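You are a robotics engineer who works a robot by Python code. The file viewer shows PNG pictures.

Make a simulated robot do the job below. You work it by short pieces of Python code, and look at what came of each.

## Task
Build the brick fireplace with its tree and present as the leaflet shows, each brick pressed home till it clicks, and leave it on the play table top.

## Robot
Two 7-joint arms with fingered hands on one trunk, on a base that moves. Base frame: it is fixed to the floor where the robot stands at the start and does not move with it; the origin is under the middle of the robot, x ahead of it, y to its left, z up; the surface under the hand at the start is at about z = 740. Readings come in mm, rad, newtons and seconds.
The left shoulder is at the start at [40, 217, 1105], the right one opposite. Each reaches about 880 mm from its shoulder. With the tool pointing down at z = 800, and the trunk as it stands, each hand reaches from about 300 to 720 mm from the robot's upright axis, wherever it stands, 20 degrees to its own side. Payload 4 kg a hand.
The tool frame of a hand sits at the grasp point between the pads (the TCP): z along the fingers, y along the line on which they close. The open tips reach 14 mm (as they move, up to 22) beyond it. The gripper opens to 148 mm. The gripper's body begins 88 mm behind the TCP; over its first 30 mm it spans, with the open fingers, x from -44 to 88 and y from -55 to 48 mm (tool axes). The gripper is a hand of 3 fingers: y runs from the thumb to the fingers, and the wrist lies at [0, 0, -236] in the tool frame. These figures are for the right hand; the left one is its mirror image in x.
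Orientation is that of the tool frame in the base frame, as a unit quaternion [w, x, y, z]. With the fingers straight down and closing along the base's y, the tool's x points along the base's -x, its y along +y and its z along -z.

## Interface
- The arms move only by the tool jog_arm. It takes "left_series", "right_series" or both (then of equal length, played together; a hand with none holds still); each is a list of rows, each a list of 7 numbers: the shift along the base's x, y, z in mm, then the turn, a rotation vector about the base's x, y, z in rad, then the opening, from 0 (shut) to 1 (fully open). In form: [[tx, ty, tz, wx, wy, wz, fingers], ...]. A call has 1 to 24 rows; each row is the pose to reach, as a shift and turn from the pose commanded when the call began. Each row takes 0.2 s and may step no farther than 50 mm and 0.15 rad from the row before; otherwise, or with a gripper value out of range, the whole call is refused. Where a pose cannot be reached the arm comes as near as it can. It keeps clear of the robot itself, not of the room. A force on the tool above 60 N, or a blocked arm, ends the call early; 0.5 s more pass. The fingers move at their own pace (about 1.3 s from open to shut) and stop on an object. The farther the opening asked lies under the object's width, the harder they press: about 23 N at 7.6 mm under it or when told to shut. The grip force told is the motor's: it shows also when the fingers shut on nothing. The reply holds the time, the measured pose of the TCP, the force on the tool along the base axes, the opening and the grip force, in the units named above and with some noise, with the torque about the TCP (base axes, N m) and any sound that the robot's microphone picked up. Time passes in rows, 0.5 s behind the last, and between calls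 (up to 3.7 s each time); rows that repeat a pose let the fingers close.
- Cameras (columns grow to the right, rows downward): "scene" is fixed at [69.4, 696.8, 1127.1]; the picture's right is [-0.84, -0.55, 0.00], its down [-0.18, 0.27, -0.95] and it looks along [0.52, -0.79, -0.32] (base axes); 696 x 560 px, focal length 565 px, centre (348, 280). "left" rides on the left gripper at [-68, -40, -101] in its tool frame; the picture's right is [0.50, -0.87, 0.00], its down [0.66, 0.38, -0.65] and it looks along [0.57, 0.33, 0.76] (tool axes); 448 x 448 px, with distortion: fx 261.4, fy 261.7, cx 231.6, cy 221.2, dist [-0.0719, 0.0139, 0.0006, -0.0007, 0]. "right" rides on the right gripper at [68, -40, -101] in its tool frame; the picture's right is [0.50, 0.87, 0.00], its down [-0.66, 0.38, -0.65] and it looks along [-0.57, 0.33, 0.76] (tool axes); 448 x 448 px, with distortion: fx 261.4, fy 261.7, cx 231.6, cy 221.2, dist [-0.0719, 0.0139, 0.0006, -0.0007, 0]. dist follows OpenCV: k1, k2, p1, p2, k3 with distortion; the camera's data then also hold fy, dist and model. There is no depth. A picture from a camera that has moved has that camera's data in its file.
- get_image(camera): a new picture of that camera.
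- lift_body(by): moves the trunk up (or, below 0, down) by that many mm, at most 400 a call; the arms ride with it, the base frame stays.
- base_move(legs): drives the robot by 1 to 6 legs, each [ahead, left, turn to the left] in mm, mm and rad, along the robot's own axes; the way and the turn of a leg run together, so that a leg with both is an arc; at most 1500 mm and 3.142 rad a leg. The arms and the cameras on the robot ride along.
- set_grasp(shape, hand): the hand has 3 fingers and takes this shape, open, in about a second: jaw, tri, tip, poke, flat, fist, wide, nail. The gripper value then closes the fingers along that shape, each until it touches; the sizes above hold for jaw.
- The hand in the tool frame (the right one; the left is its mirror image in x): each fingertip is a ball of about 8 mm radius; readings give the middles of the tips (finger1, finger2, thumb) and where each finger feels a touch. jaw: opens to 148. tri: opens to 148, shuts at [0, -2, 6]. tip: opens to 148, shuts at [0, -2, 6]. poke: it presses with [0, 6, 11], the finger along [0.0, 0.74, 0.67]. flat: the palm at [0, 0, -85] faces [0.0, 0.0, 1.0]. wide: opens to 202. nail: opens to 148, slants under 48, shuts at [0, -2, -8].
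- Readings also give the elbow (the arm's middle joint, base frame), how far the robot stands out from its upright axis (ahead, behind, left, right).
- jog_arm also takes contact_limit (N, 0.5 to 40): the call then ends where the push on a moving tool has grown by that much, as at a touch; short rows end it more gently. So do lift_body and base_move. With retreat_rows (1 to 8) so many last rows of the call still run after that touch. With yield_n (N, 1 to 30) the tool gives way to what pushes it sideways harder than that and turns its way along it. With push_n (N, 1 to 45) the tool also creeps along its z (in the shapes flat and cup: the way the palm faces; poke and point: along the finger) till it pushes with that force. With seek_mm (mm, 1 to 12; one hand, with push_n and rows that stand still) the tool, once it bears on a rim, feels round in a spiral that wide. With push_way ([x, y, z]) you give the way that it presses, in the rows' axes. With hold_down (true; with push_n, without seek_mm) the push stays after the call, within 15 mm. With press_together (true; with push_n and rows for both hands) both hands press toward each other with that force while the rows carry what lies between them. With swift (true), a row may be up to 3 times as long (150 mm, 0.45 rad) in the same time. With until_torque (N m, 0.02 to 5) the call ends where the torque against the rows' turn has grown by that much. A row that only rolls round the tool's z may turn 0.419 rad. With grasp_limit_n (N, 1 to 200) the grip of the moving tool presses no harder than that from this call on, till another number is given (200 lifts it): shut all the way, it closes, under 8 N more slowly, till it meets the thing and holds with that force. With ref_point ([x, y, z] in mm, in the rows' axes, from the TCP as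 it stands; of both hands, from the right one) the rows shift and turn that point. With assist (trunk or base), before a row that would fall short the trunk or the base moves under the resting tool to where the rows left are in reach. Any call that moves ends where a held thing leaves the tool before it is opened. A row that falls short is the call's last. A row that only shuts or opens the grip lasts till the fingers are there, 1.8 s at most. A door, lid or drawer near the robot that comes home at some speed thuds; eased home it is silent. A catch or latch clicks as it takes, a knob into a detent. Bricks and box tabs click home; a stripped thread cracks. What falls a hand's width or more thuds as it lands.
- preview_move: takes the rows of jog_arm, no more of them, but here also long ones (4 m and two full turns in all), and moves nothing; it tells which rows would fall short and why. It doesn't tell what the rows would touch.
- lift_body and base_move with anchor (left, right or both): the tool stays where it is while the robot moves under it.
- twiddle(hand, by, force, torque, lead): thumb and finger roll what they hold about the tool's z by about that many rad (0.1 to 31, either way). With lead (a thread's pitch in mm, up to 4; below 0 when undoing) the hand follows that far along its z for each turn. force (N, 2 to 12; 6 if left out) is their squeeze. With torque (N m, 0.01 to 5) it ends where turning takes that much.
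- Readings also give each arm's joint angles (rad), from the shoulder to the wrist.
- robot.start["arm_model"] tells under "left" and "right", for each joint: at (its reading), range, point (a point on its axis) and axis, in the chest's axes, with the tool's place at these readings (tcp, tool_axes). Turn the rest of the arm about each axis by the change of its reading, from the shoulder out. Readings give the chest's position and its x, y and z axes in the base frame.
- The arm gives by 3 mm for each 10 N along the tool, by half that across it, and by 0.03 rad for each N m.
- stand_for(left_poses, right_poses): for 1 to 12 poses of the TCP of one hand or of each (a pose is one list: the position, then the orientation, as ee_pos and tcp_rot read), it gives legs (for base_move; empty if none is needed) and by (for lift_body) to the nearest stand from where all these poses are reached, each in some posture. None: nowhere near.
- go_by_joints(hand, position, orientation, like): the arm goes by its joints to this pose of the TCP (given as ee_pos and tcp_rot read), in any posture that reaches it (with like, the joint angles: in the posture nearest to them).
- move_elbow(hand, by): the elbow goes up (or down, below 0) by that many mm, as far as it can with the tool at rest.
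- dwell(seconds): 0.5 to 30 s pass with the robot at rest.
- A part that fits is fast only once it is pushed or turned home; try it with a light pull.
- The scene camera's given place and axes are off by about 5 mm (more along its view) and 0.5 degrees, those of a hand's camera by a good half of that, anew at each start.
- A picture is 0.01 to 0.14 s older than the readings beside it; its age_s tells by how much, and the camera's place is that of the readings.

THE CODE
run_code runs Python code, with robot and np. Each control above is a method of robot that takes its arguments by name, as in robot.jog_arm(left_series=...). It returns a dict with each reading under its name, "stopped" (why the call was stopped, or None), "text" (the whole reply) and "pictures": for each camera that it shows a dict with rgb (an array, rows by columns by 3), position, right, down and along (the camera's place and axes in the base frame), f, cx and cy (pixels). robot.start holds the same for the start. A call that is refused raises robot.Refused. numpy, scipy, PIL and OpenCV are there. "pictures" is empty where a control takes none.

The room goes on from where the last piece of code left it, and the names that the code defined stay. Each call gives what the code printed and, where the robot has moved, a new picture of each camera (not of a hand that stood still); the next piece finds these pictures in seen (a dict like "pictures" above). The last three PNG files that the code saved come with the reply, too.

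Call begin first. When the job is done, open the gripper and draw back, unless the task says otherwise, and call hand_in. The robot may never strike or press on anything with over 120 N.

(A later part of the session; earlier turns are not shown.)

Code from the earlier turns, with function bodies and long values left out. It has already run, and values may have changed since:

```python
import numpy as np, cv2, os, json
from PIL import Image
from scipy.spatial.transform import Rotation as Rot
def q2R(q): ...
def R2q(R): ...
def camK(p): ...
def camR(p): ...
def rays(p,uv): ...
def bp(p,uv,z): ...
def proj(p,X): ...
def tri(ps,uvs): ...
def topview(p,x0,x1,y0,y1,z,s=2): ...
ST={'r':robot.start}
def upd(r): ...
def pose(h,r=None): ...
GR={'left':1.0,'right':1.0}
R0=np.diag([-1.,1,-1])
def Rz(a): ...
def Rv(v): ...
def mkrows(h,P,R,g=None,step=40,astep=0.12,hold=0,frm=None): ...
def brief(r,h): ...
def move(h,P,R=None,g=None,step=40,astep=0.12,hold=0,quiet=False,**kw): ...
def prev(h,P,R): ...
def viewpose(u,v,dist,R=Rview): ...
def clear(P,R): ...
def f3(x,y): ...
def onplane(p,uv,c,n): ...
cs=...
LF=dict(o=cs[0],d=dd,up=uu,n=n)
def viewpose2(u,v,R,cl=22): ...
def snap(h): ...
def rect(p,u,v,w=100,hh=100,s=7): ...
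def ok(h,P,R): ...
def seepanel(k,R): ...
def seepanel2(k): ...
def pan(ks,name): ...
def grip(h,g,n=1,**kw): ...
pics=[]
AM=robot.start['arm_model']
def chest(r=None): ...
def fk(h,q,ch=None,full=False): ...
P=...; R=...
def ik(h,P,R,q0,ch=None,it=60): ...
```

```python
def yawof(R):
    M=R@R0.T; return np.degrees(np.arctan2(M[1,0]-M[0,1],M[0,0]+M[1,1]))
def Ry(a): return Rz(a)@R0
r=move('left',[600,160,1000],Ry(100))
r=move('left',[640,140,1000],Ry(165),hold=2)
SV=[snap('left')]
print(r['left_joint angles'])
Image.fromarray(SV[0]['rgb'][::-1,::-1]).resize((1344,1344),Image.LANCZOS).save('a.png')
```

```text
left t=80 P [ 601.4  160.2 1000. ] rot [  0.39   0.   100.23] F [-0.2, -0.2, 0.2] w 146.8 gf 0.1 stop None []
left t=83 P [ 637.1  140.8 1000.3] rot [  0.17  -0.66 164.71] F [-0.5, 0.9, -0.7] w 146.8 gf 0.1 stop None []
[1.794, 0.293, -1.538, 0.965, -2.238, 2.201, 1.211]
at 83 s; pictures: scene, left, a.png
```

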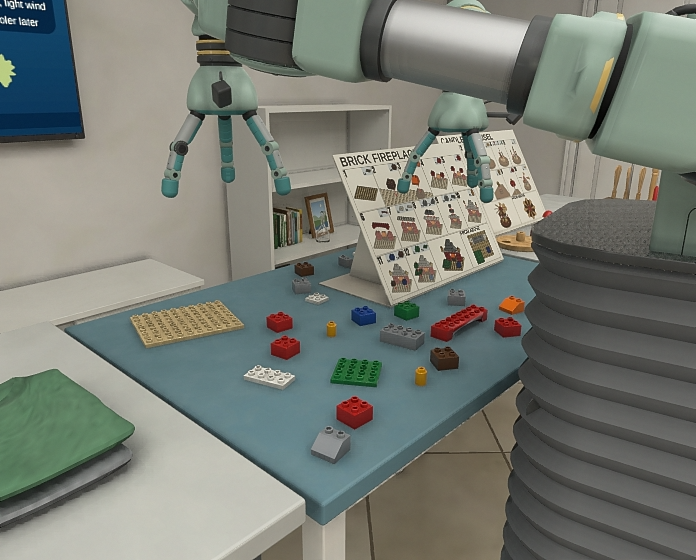

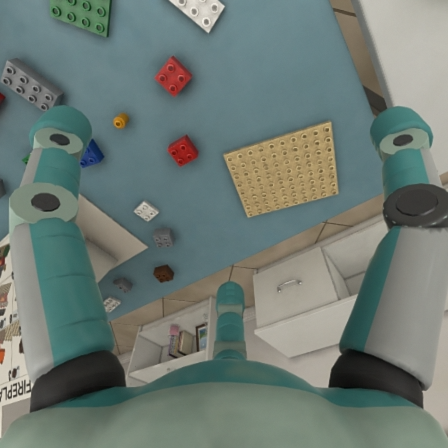

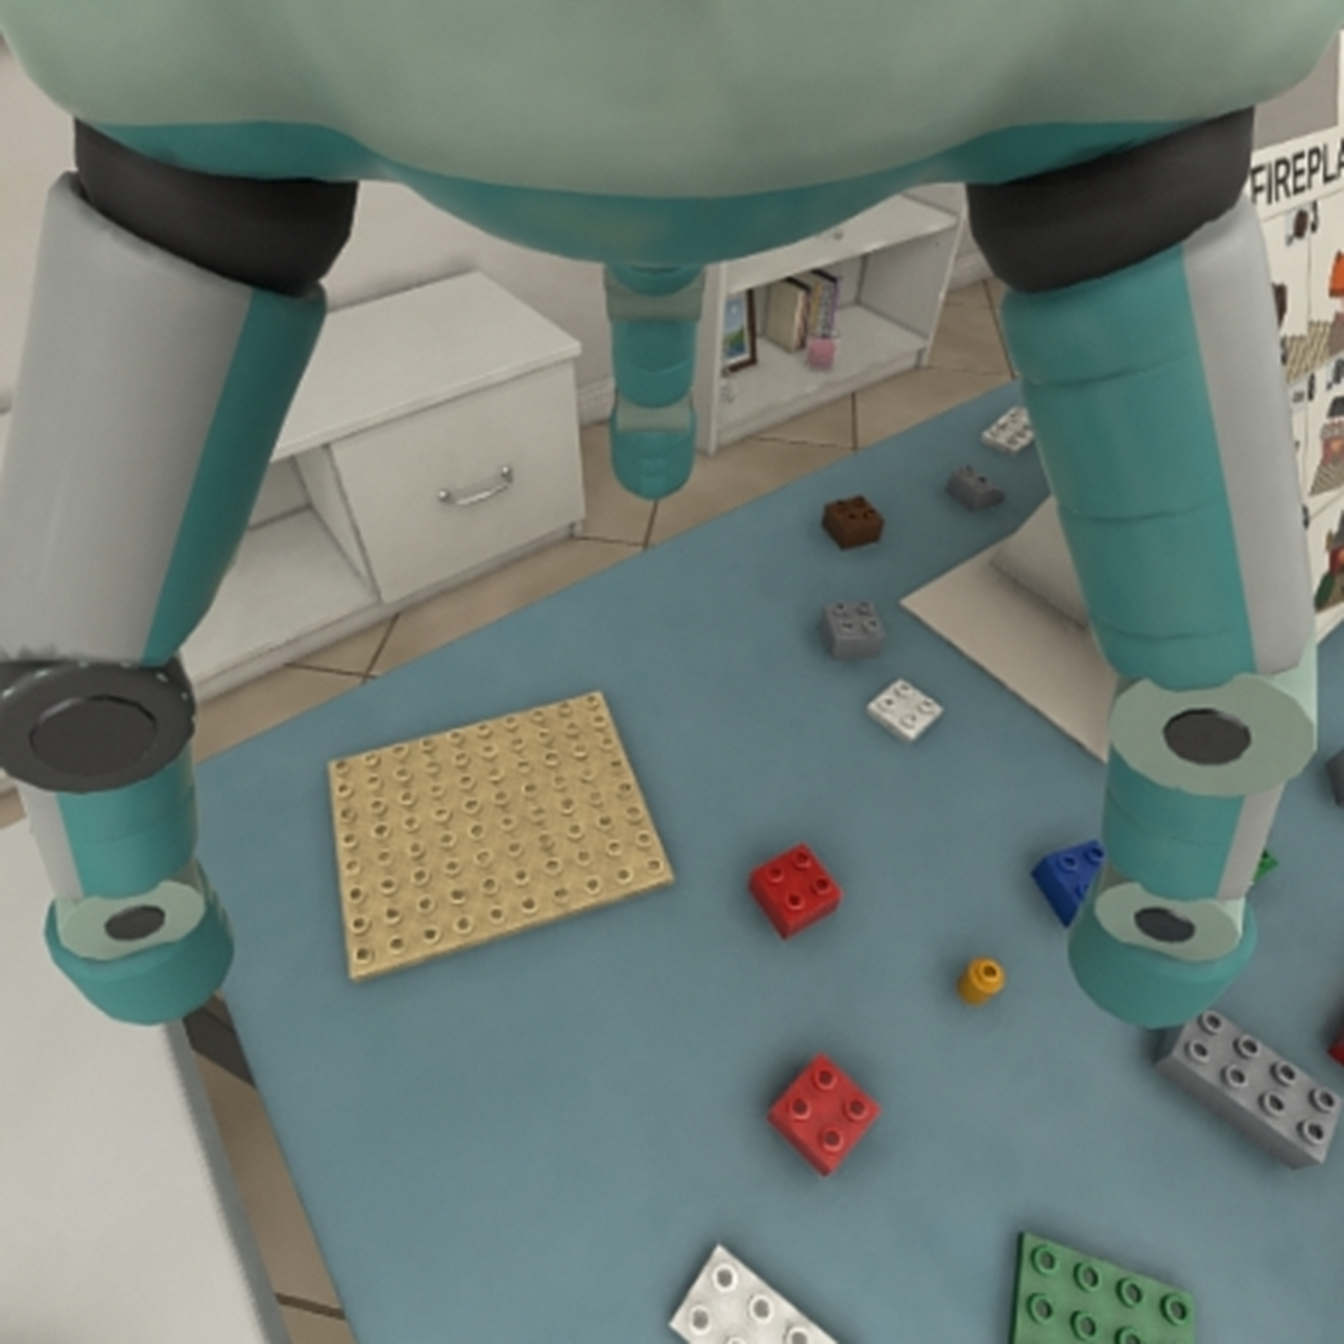

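```python
p=SV[0]
for k,v in {'cab':(583,535),'cab2':(200,700),'shelf':(712,452),'shelf2':(925,365)}.items(): print(k,bp(p,[f3(*v)],0)[0])
for k,v in {'t1':(200,765),'t2':(1015,382),'t3':(225,1000),'t4':(355,1340),'brown':(853,530),'slope':(975,495),'white':(1010,432),'gray':(853,640),'w22':(905,712),'foot':(902,602),'foot2':(1105,762),'pl1':(353,978),'pl2':(675,882),'pl3':(600,692),'pl4':(330,765)}.items(): print(k,bp(p,[f3(*v)],745)[0])
R=Rv(np.array([0,-1.,0])*np.radians(25))@Ry(130)
if ok('left',[740,40,1060],R):
    r=move('left',[740,40,1060],R,hold=2); SV.append(snap('left'))
    Image.fromarray(SV[-1]['rgb'][::-1,::-1]).resize((1344,1344),Image.LANCZOS).save('a.png')
```

```text
cab [1640.43 -665.46    0.  ]
cab2 [1803.18  148.83    0.  ]
shelf [ 1650.94 -1104.08     0.  ]
shelf2 [ 1511.43 -1871.58     0.  ]
t1 [933.43 201.28 745.  ]
t2 [ 809.51 -508.37  745.  ]
t3 [800.96 251.73 745.  ]
t4 [653.61 276.87 745.  ]
brown [ 792.08 -223.85  745.  ]
slope [ 750.04 -325.5   745.  ]
white [ 772.88 -426.93  745.  ]
gray [ 729.18 -133.49  745.  ]
w22 [ 674.07 -107.27  745.  ]
foot [ 725.91 -184.85  745.  ]
foot2 [ 572.83 -156.35  745.  ]
pl1 [768.3  203.27 745.  ]
pl2 [696.6   63.63 745.  ]
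pl3 [811.56   6.59 745.  ]
pl4 [880.37 148.06 745.  ]
left hand would fall short: row 3 (row 3: the arm is stretched; short by 8.0 mm and 0.035 rad; another posture of the arm reaches the last pose; with assist the robot looks for a place from which the rows are in reach)
left fingertips at the last pose, as now bent (base frame): [[674.0, 67.0, 1021.0], [756.0, -42.0, 1060.0], [800.0, 92.0, 1080.0]]
at 83 s; pictures: scene
```

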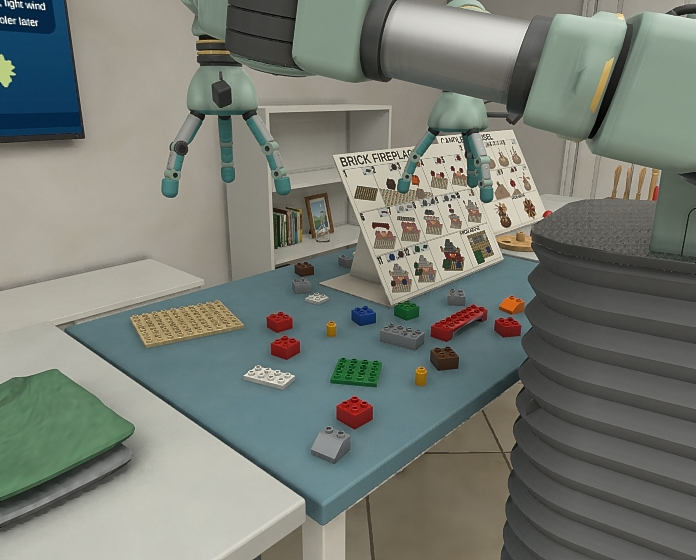

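```python
PAN=[]
Pp=[480,330,1180]
if ok('left',Pp,Ry(165)):
    move('left',Pp,Ry(165))
    for yw in [230,180,130,80,30,-20,-70]:
        if ok('left',Pp,Ry(yw)):
            r=move('left',Pp,Ry(yw),hold=2); PAN.append(snap('left'))
ims=[cv2.resize(p['rgb'][::-1,::-1],(600,600),interpolation=cv2.INTER_CUBIC) for p in PAN]
while len(ims)<9: ims.append(np.zeros_like(ims[0]))
Image.fromarray(np.vstack([np.hstack(ims[i*3:i*3+3]) for i in range(3)])).save('a.png')
```

```text
left t=86 P [ 482.   329.2 1180. ] rot [ -0.5   -0.17 165.07] F [0.0, 0.7, 0.6] w 146.8 gf 0.1 stop None []
left t=88 P [ 477.8  328.  1179.1] rot [   0.43   -0.14 -129.84] F [-0.1, 0.9, 0.7] w 146.8 gf 0.1 stop None []
left t=90 P [ 481.4  331.3 1179.6] rot [  0.36  -0.54 179.88] F [0.6, -0.5, -0.3] w 146.8 gf 0.1 stop None []
left t=92 P [ 479.6  330.4 1180.2] rot [  0.14   0.29 130.05] F [0.1, -1.1, 0.7] w 146.8 gf 0.1 stop None []
left t=94 P [ 480.1  329.4 1180.7] rot [ 0.25  0.12 79.77] F [0.3, 0.3, 0.4] w 146.8 gf 0.1 stop None []
left t=97 P [ 478.9  331.  1179.4] rot [-0.12  0.   30.02] F [0.4, 0.4, -0.6] w 146.8 gf 0.1 stop None []
left t=99 P [ 481.3  329.  1180.5] rot [  0.     0.12 -19.81] F [0.3, 0.3, 0.8] w 146.8 gf 0.1 stop None []
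left hand would fall short: row 4 (row 4: joint 7 at its end (1 is at the shoulder); short by 1.0 mm and 0.122 rad; another posture of the arm reaches the last pose; with assist the robot looks for a place from which the rows are in reach)
left fingertips at the last pose, as now bent (base frame): [[543.0, 278.0, 1174.0], [494.0, 411.0, 1173.0], [403.0, 302.0, 1174.0]]
at 99 s; pictures: scene, left, a.png
```

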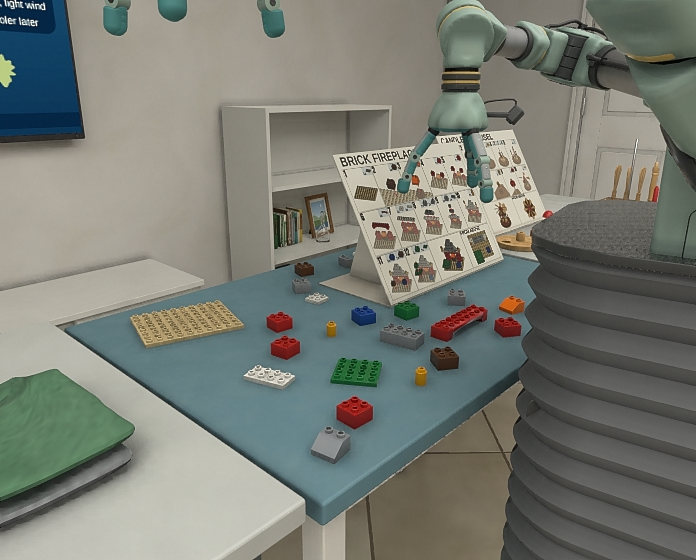

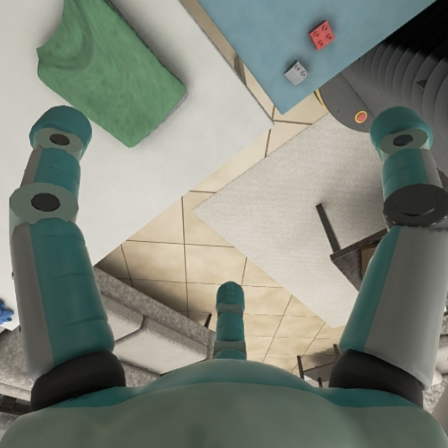

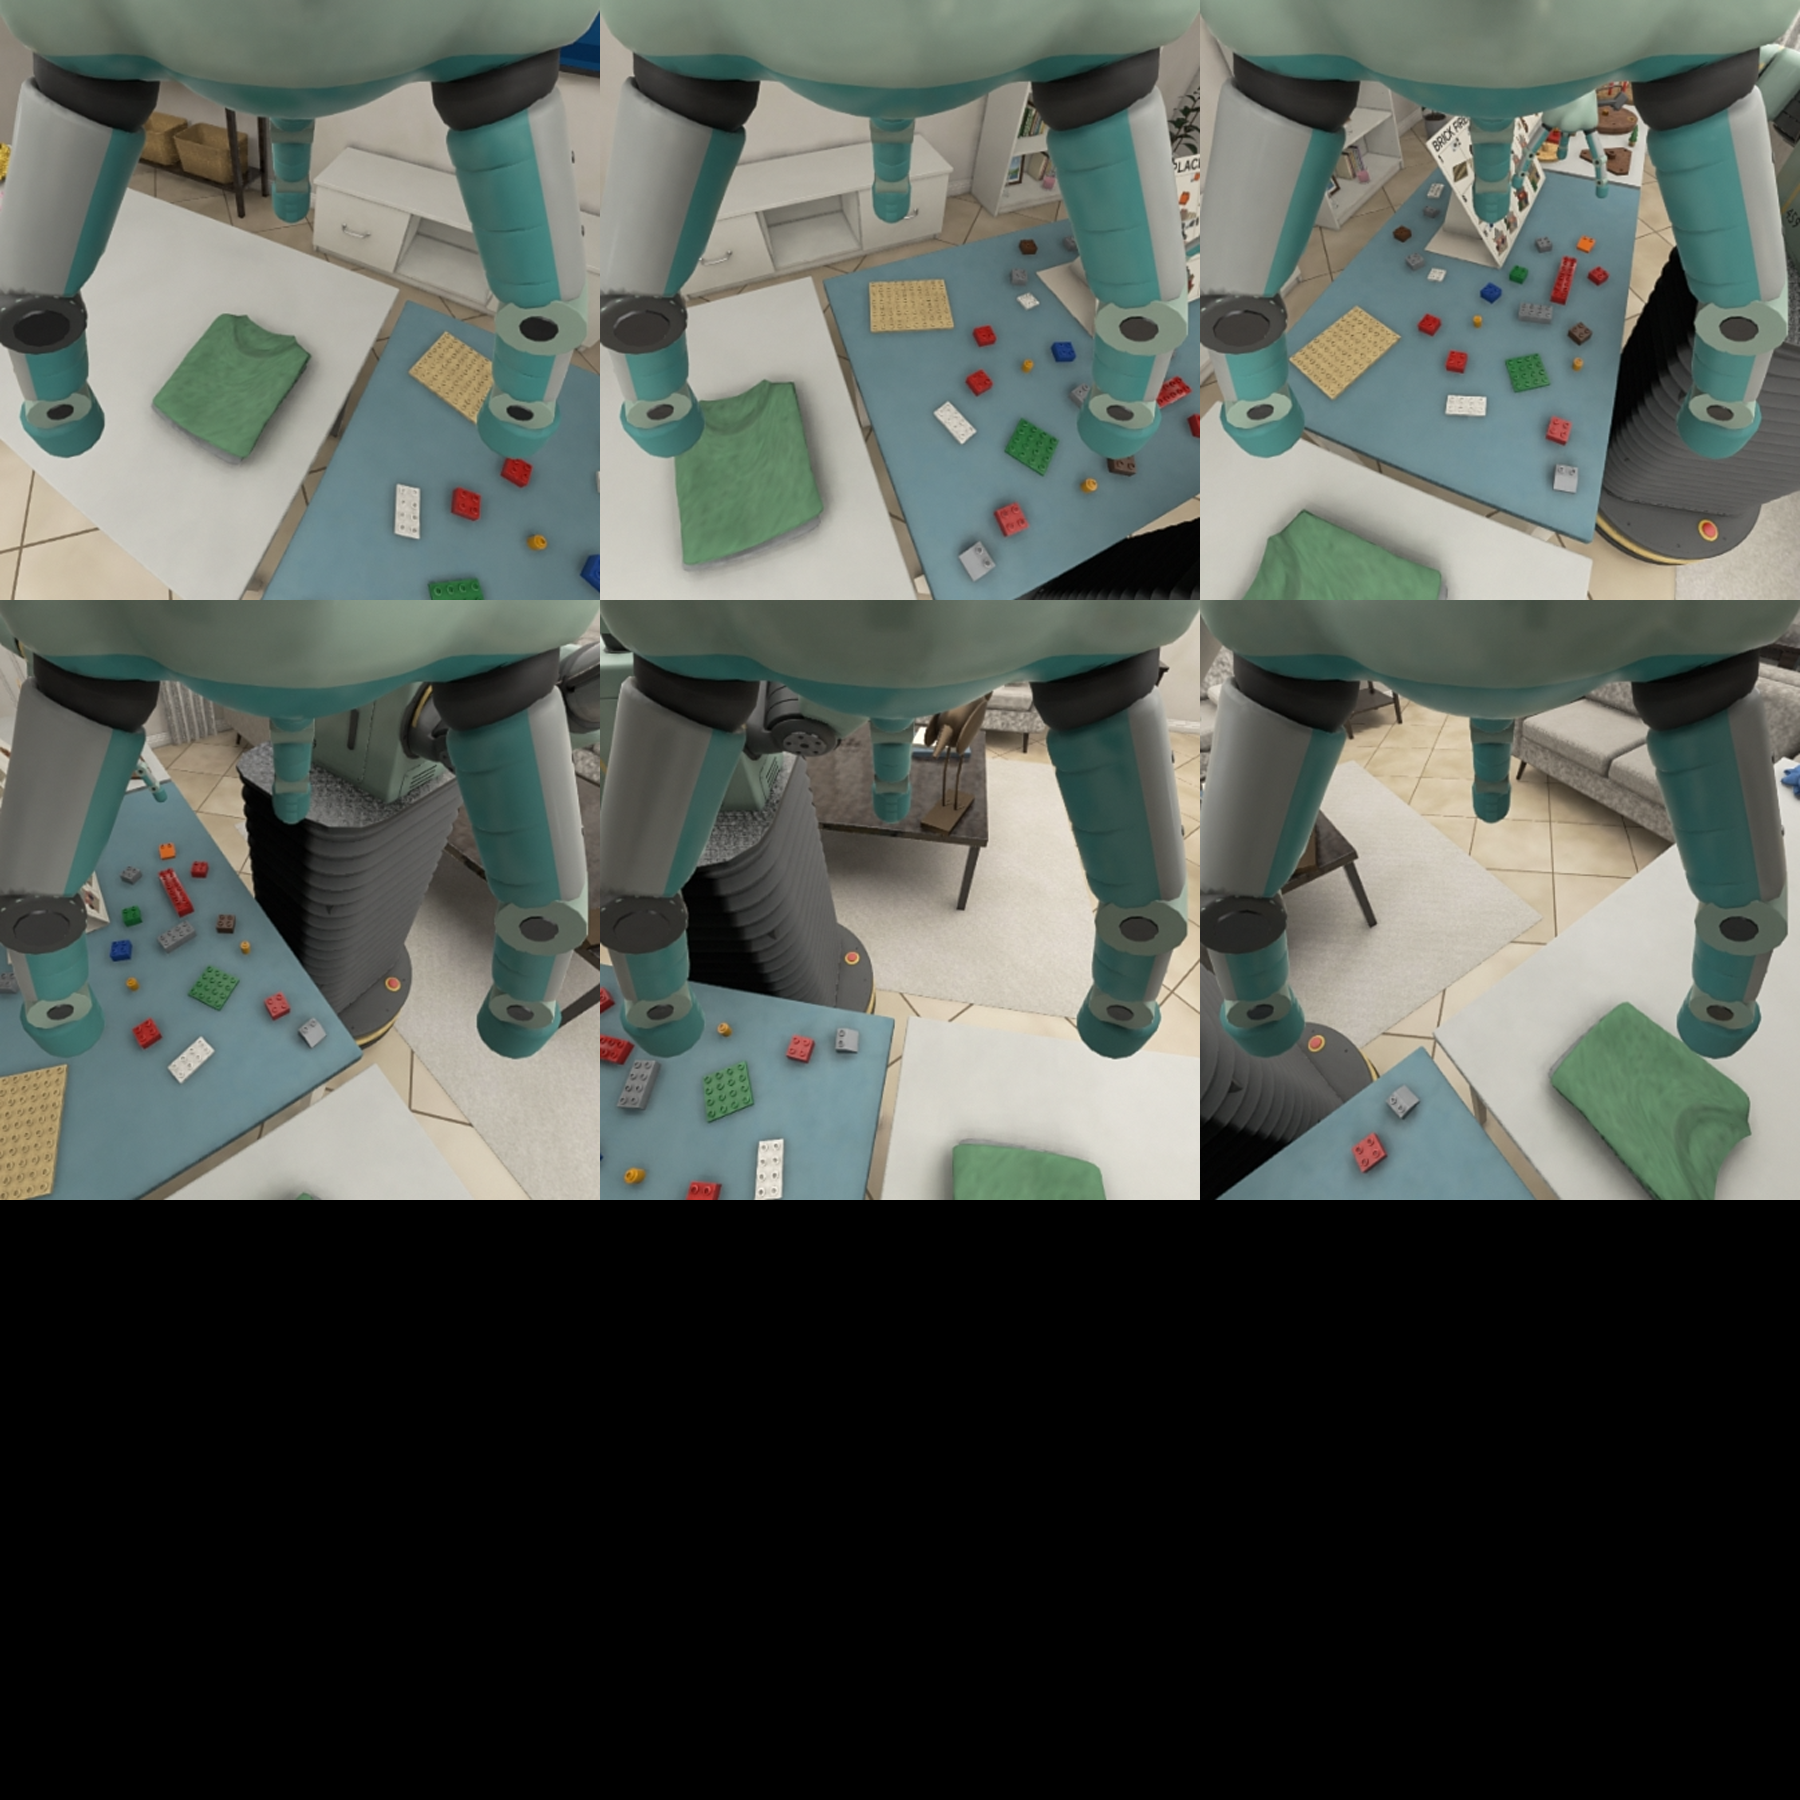

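```python
move('right',[400,-250,1100],R0)
Pp=[330,-450,1250]
PANR=[]
if ok('right',Pp,R0):
    move('right',Pp,R0)
    for yw in [-55,-10,40,90,140,190,230,265]:
        if ok('right',Pp,Ry(yw)):
            r=move('right',Pp,Ry(yw),hold=2,quiet=True); PANR.append(snap('right')); print(yw,r['right_joint angles'])
def sheet(ps,name,n=3,sz=600):
    ims=[cv2.resize(p['rgb'][::-1,::-1],(sz,sz),interpolation=cv2.INTER_CUBIC) for p in ps]
    while len(ims)%n: ims.append(np.zeros_like(ims[0]))
    Image.fromarray(np.vstack([np.hstack(ims[i:i+n]) for i in range(0,len(ims),n)])).save(name)
sheet(PANR,'a.png')
```

```text
right t=100 P [ 402.  -248.6 1101.3] rot [ 0.    0.   -0.11] F [-0.5, -0.3, -0.5] w 148.0 gf 0.0 stop None []
right hand would fall short: row 5 (row 5: joint 1, 6 at its end (1 is at the shoulder); short by 18.0 mm and 0.0 rad; another posture of the arm reaches the last pose; with assist the robot looks for a place from which the rows are in reach)
right fingertips at the last pose, as now bent (base frame): [[258.0, -409.0, 1244.0], [400.0, -409.0, 1244.0], [330.0, -532.0, 1244.0]]
Traceback (most recent call last):
  File "code17", line 14, in <module>
    sheet(PANR,'a.png')
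    ~~~~~^^^^^^^^^^^^^^
  File "code17", line 13, in sheet
    Image.fromarray(np.vstack([np.hstack(ims[i:i+n]) for i in range(0,len(ims),n)])).save(name)
                    ~~~~~~~~~^^^^^^^^^^^^^^^^^^^^^^^^^^^^^^^^^^^^^^^^^^^^^^^^^^^^^^
ValueError: need at least one array to concatenate
at 100 s; pictures: scene, right
```

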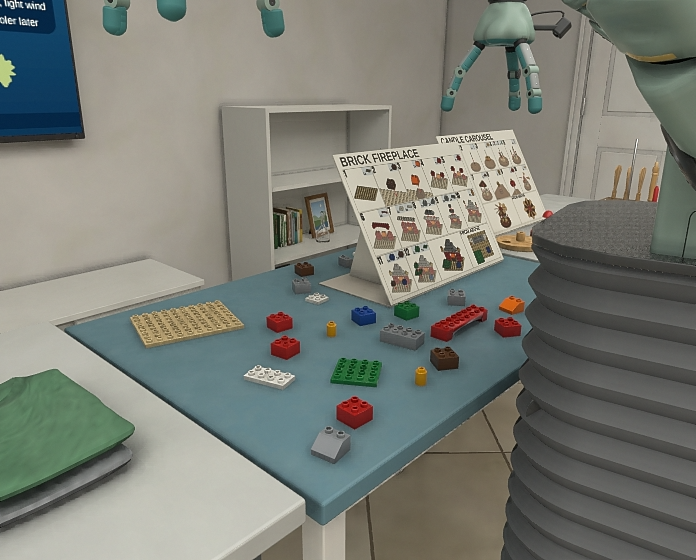

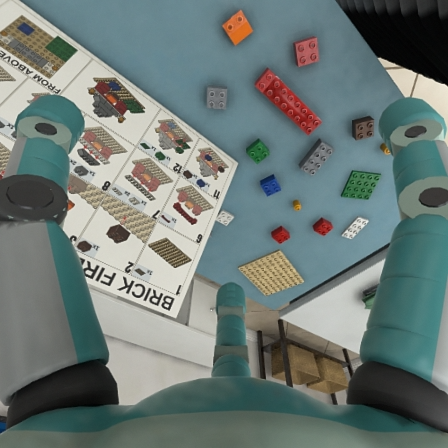

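```python
r=upd(robot.lift_body(by=200)); brief(r,'right')
Pp=[400,-420,1320]
PANR=[]
if ok('right',Pp,R0):
    move('right',Pp,R0)
    for yw in [-45,0,45,90,140,190,230,265]:
        if ok('right',Pp,Ry(yw)):
            r=move('right',Pp,Ry(yw),hold=2,quiet=True); PANR.append(snap('right')); print(yw,r['right_joint angles'])
    sheet(PANR,'a.png')
```

```text
right t=103 P [ 401.8 -249.1 1301. ] rot [ 0.    0.   -0.11] F [-0.5, 0.6, 0.1] w 148.0 gf 0.0 stop None []
right t=106 P [ 401.6 -422.4 1318.6] rot [-0.23  0.23  0.23] F [-0.9, -0.9, 0.6] w 148.0 gf 0.0 stop None []
-45 [2.463, 1.133, -1.887, 1.726, -2.238, 2.648, 1.876]
0 [2.539, 1.127, -2.002, 1.728, -2.135, 2.545, 1.154]
45 [2.606, 1.11, -2.101, 1.721, -2.047, 2.464, 0.408]
90 [2.665, 1.1, -2.183, 1.726, -1.977, 2.391, -0.347]
140 [2.66, 1.098, -2.189, 1.737, -1.979, 2.381, -1.21]
190 [2.655, 1.094, -2.171, 1.723, -1.995, 2.409, -2.098]
230 [2.702, 1.082, -2.244, 1.728, -1.937, 2.346, -2.768]
right hand would fall short: row 2, 3 (row 2: joint 3, 7 at its end (1 is at the shoulder); short by 2.0 mm and 0.105 rad; another posture of the arm reaches the last pose; with assist the robot looks for a place from which the rows are in reach)
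right fingertips at the last pose, as now bent (base frame): [[446.0, -353.0, 1313.0], [433.0, -494.0, 1314.0], [317.0, -413.0, 1313.0]]
at 120 s; pictures: scene, right, left, a.png
```

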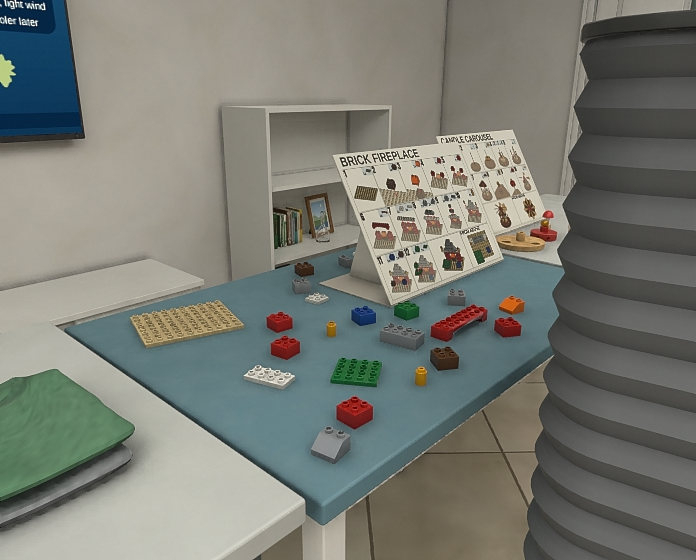

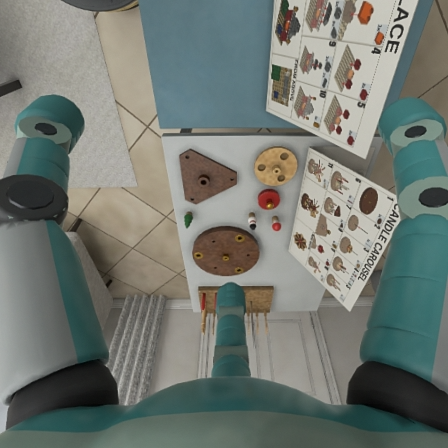

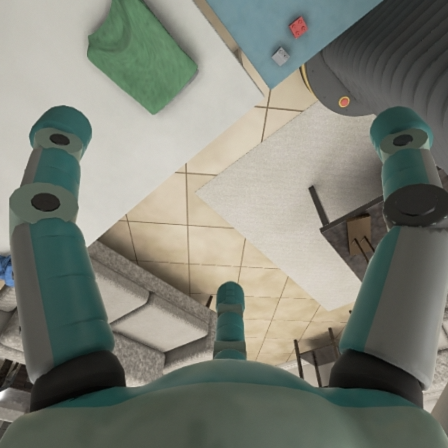

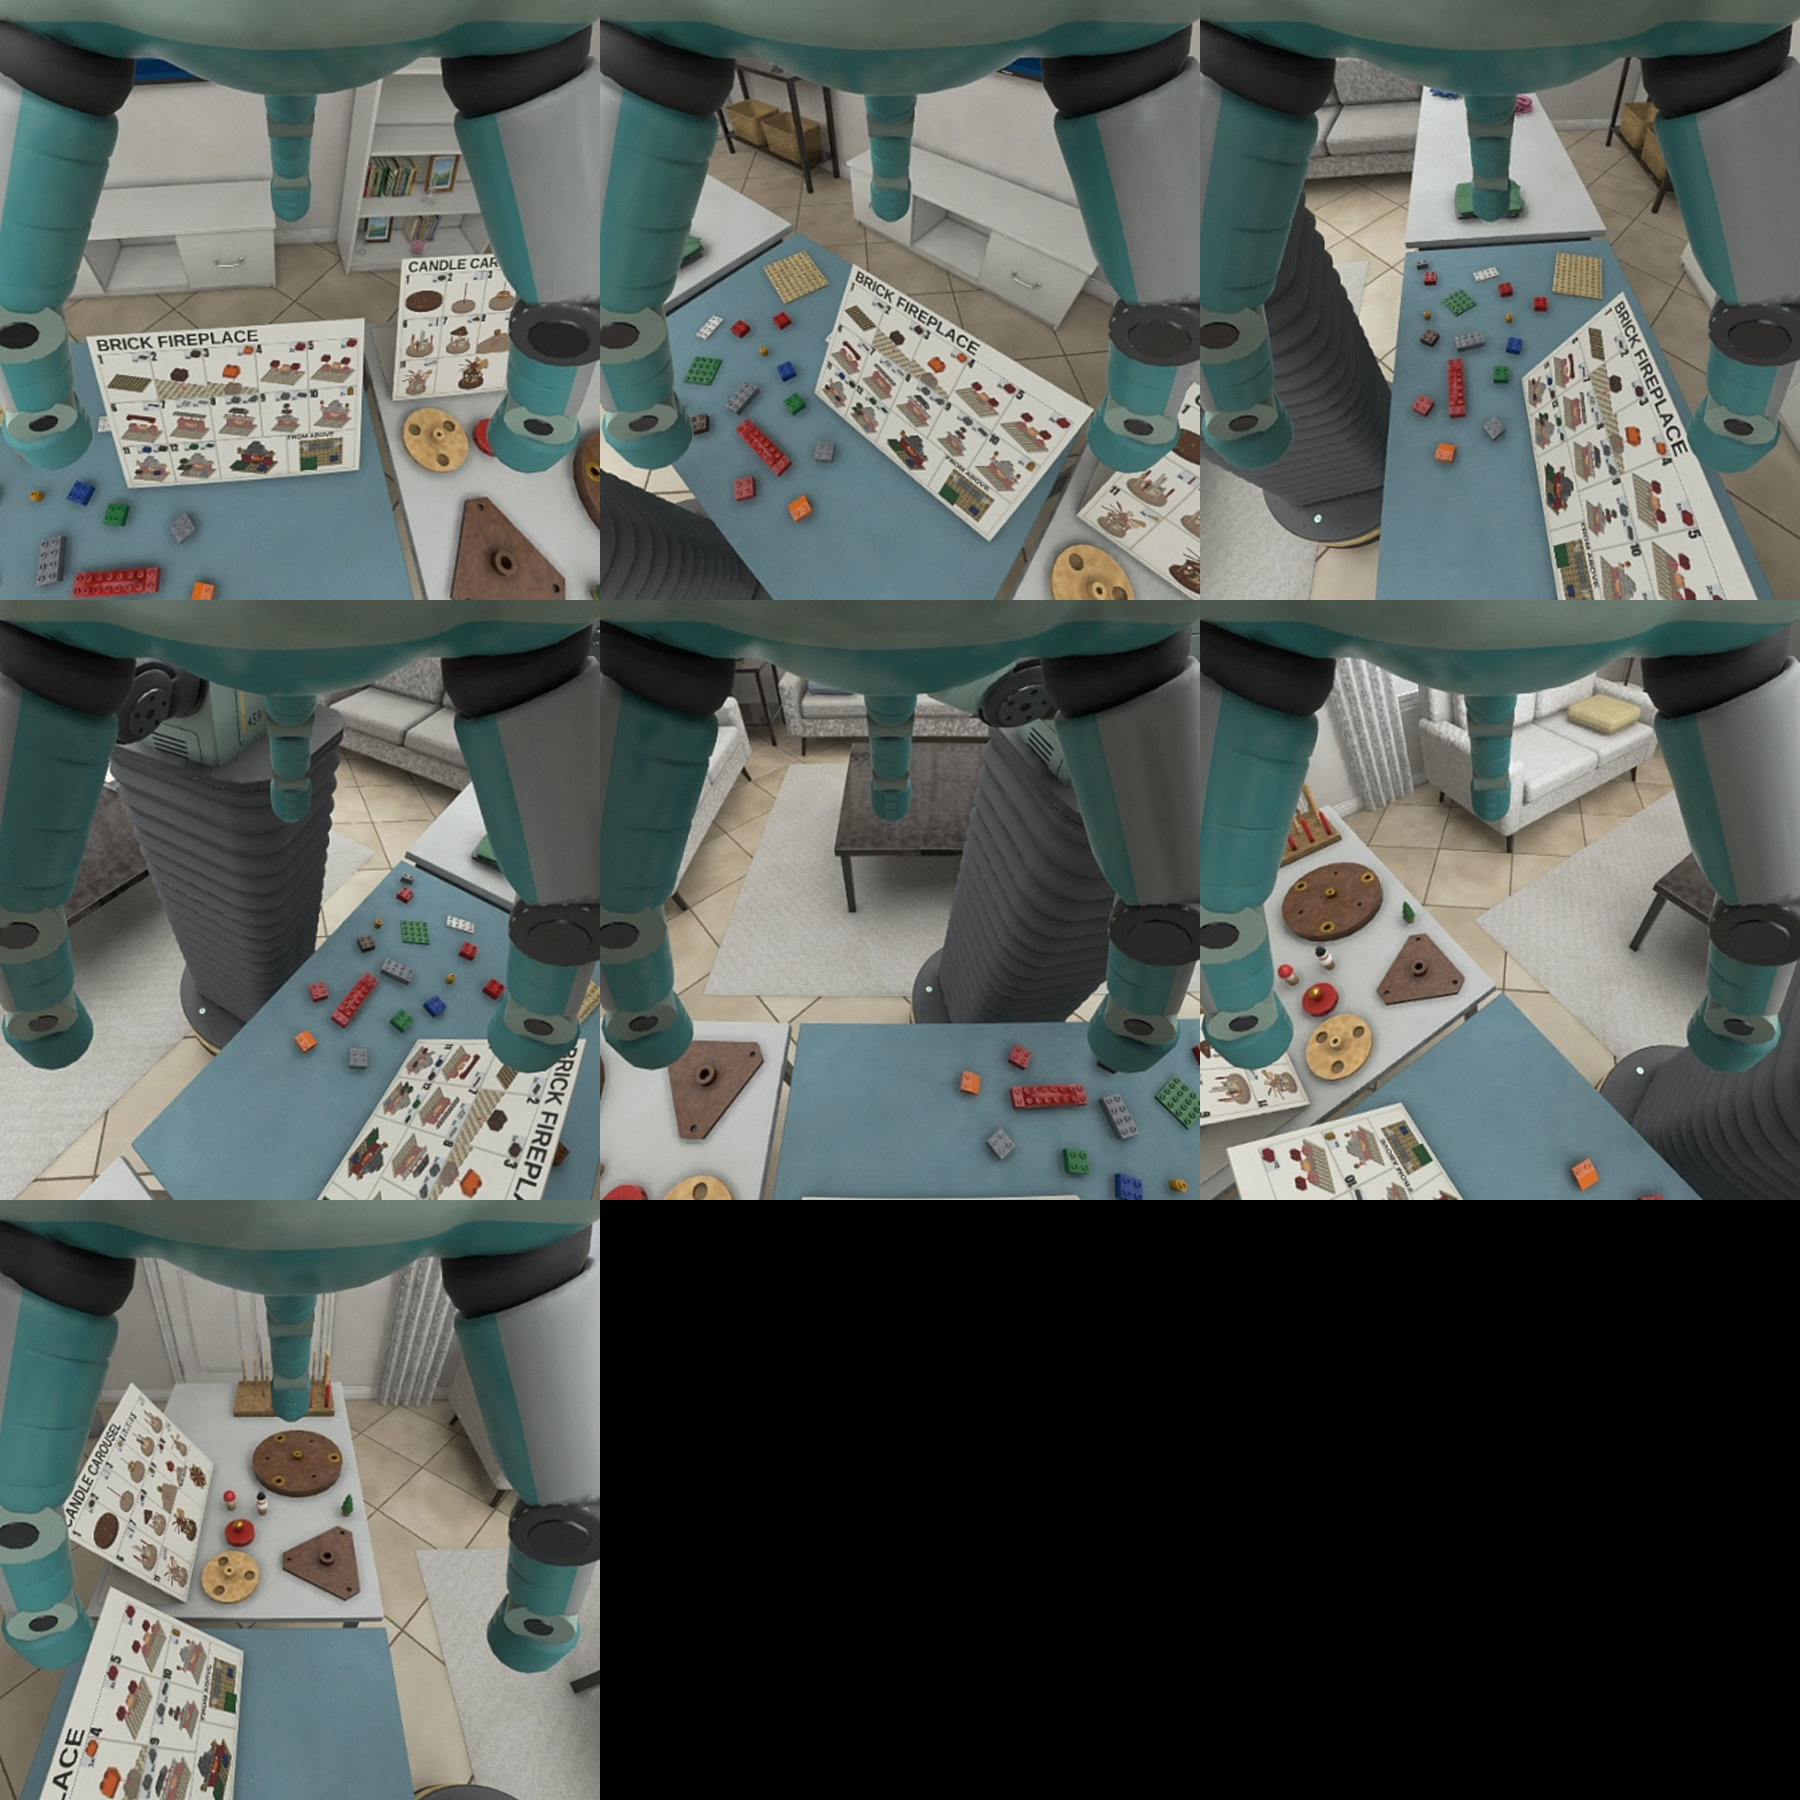

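```python
def fs(i,x,y,ps=None,n=3,sz=600):
    x-=sz*(i%n); y-=sz*(i//n); return (447.5-x*448/sz,447.5-y*448/sz)
TA=-10.3
def toT(X): return Rz(-TA)@np.array(X,float)
def frT(X): return Rz(TA)@np.array(X,float)
L=[('rt far end L',6,176,1384,740),('rt far end R',6,341,1382,740),('rt near R',6,383,1618,740),('play near R',6,386,1628,740),('wall',6,360,1402,0),('curtain',6,410,1405,0),('curtain',5,1370,812,0),('sofa leg',5,1442,803,0),('sofa leg2',5,1509,852,0),('sofa arm',5,1506,835,150),('coffee leg',4,852,911,0),('coffee leg',5,1633,949,0),('cab',0,276,285,0),('cab',0,80,297,0),('shelf',0,345,275,0),('wall',0,310,244,0),('play NL',3,404,861,740),('play NR',3,132,1145,740),('play FL',2,1603,240,740),('left table end',2,1423,88,740),('left table end',2,1540,88,740),('sofa',2,1350,180,0),('rack',2,1652,212,0),('wall',2,1580,131,0)]
for nme,i,x,y,z in L: print(nme,toT(bp(PANR[i],[fs(i,x,y)],z)[0]))
for k,v in {'cab':(583,535),'cab2':(200,700),'shelf':(712,452),'shelf2':(925,365)}.items(): print(k,toT(bp(SV[0],[f3(*v)],0)[0]))
for k,v in {'t1':(200,765),'t2':(1015,382),'brown':(853,530),'slope':(975,495),'white':(1010,432),'gray':(853,640),'w22':(905,712),'foot':(902,602),'foot2':(1105,762),'pl1':(353,978),'pl2':(675,882),'pl3':(600,692),'pl4':(330,765)}.items(): print(k,toT(bp(SV[0],[f3(*v)],745)[0]))
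print([toT(c) for c in cs])
```

```text
rt far end L [  900.05 -1439.71   740.  ]
rt far end R [  284.08 -1447.11   740.  ]
rt near R [ 282.26 -545.36  740.  ]
play near R [ 279.57 -524.56  740.  ]
wall [  -26.38 -2457.37     0.  ]
curtain [ -383.71 -2424.94     0.  ]
curtain [ -161.04 -2418.55    -0.  ]
sofa leg [ -612.21 -2177.76     0.  ]
sofa leg2 [ -624.86 -1469.91     0.  ]
sofa arm [ -590.65 -1466.89   150.  ]
coffee leg [-618.58 -552.36    0.  ]
coffee leg [-616.06 -552.35    0.  ]
cab [1762.57 -373.73    0.  ]
cab [1758.18  728.65    0.  ]
shelf [1811.91 -777.4     0.  ]
wall [2104.82 -608.05    0.  ]
play NL [284.9 395.9 740. ]
play NR [ 285.98 -522.2   740.  ]
play FL [880.16 397.36 740.  ]
left table end [ 260.96 1892.95  740.  ]
left table end [ 948.32 1815.06  740.  ]
sofa [-443.01 2222.62    0.  ]
rack [1784.41 1566.58   -0.  ]
wall [1629.2  2950.77    0.  ]
cab [1732.98 -361.42    0.  ]
cab2 [1747.51  468.85    0.  ]
shelf [1821.75 -791.1     0.  ]
shelf2 [ 1821.72 -1571.17     0.  ]
t1 [882.4  364.93 745.  ]
t2 [ 887.37 -355.43  745.  ]
brown [819.34 -78.61 745.  ]
slope [ 796.16 -186.15  745.  ]
white [ 836.76 -281.86  745.  ]
gray [741.3   -0.96 745.  ]
w22 [682.38  14.99 745.  ]
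foot [747.27 -52.08 745.  ]
foot2 [591.56 -51.41 745.  ]
pl1 [719.57 337.36 745.  ]
pl2 [674.   187.16 745.  ]
pl3 [797.3  151.59 745.  ]
pl4 [839.71 303.08 745.  ]
[array([560.24, -55.2 , 740.98]), array([ 557.57, -474.47,  750.83]), array([ 714.05,  -53.65, 1005.39]), array([ 705.96, -474.7 , 1005.99])]
at 120 s; pictures: none, as the robot has not moved
```

```python
move('right',[400,-420,1320],Ry(120),quiet=True)
move('right',[400,-300,1260],Ry(0))
move('left',[480,230,1250],Ry(0))
r=upd(robot.lift_body(by=-200)); brief(r,'right'); brief(r,'left')
move('left',[520,130,830],Ry(0),hold=2)
move('right',[400,-180,900],Ry(0),hold=2)
pl=snap('left'); pr=snap('right')
Image.fromarray(pl['rgb']).resize((1344,1344),Image.BICUBIC).save('a.png')
Image.fromarray(pr['rgb']).resize((1344,1344),Image.BICUBIC).save('b.png')
print(ST['r']['text'])
```

```text
right t=128 P [ 398.7 -298.9 1259.5] rot [-0.23  0.46 -0.11] F [-0.3, 0.4, 0.3] w 148.0 gf 0.0 stop None []
left t=131 P [ 479.6  229.4 1249.6] rot [-0.34  0.   -0.46] F [0.3, -0.5, -0.7] w 146.8 gf 0.1 stop None []
right t=134 P [ 398.3 -297.7 1059.5] rot [-0.23  0.46 -0.11] F [-0.8, 0.5, 0.1] w 148.0 gf 0.2 stop None []
left t=134 P [ 479.5  230.2 1050.7] rot [-0.34  0.11 -0.46] F [1.4, -0.5, -0.4] w 146.8 gf 0.1 stop None []
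left t=136 P [519.1 129.4 829.1] rot [ 0.11 -0.23  0.11] F [0.1, -0.2, -0.3] w 146.8 gf 0.1 stop None []
right t=138 P [ 398.1 -180.   898.6] rot [0.11 0.   0.  ] F [0.0, 0.4, 0.3] w 148.0 gf 0.1 stop None []
time_s: 138.2
left_ee_pos: [519.3, 130.4, 828.1]
left_tcp_rot: [0.002, -0.001, 1.0, 0.001]
left_contact_force: [0.5, 0.2, -0.5]
left_mean force: [-0.07, 0.18, -0.1]
left_ft_torque: [0.0, 0.02, -0.03]
left_grip_width: 146.8
left_grip_force: 0.0
left_shape: jaw
left_fingertips: [[-70.8, 41.5, 6.5], [70.5, 41.0, 6.6], [0.2, -82.1, 6.5]]
left_joint angles: [1.751, 0.499, -1.953, 1.721, -1.899, 1.482, -0.822]
left_elbow: [372.5, 366.2, 1153.4]
right_ee_pos: [398.1, -180.0, 898.6]
right_tcp_rot: [0.0, 0.0, 1.0, 0.001]
right_contact_force: [0.0, 0.4, 0.3]
right_mean force: [0.38, 0.26, -0.28]
right_ft_torque: [0.01, -0.01, -0.02]
right_grip_width: 148.0
right_grip_force: 0.1
right_shape: jaw
right_fingertips: [[70.8, 41.7, 6.0], [-71.1, 41.7, 5.8], [0.1, -82.4, 5.6]]
right_joint angles: [1.415, 0.74, -1.234, 2.238, -2.377, 2.302, 2.211]
right_elbow: [329.8, -440.0, 1071.7]
right joints allow a turn about the tool's z of: [1.222, -5.411]
trunk travel left (down, up): [-274.0, 232.0]
robot x, y, heading: [2.0, 0.8, -0.001]
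stands out: [613.0, 275.0, 436.0, 518.0]
chest position: [19.0, -5.2, 1104.7]
chest axes: [[0.9999, 0.0004, -0.0157], [-0.0004, 1.0, 0.0039], [0.0157, -0.0039, 0.9999]]
at 138 s; pictures: scene, right, left, a.png, b.png
```

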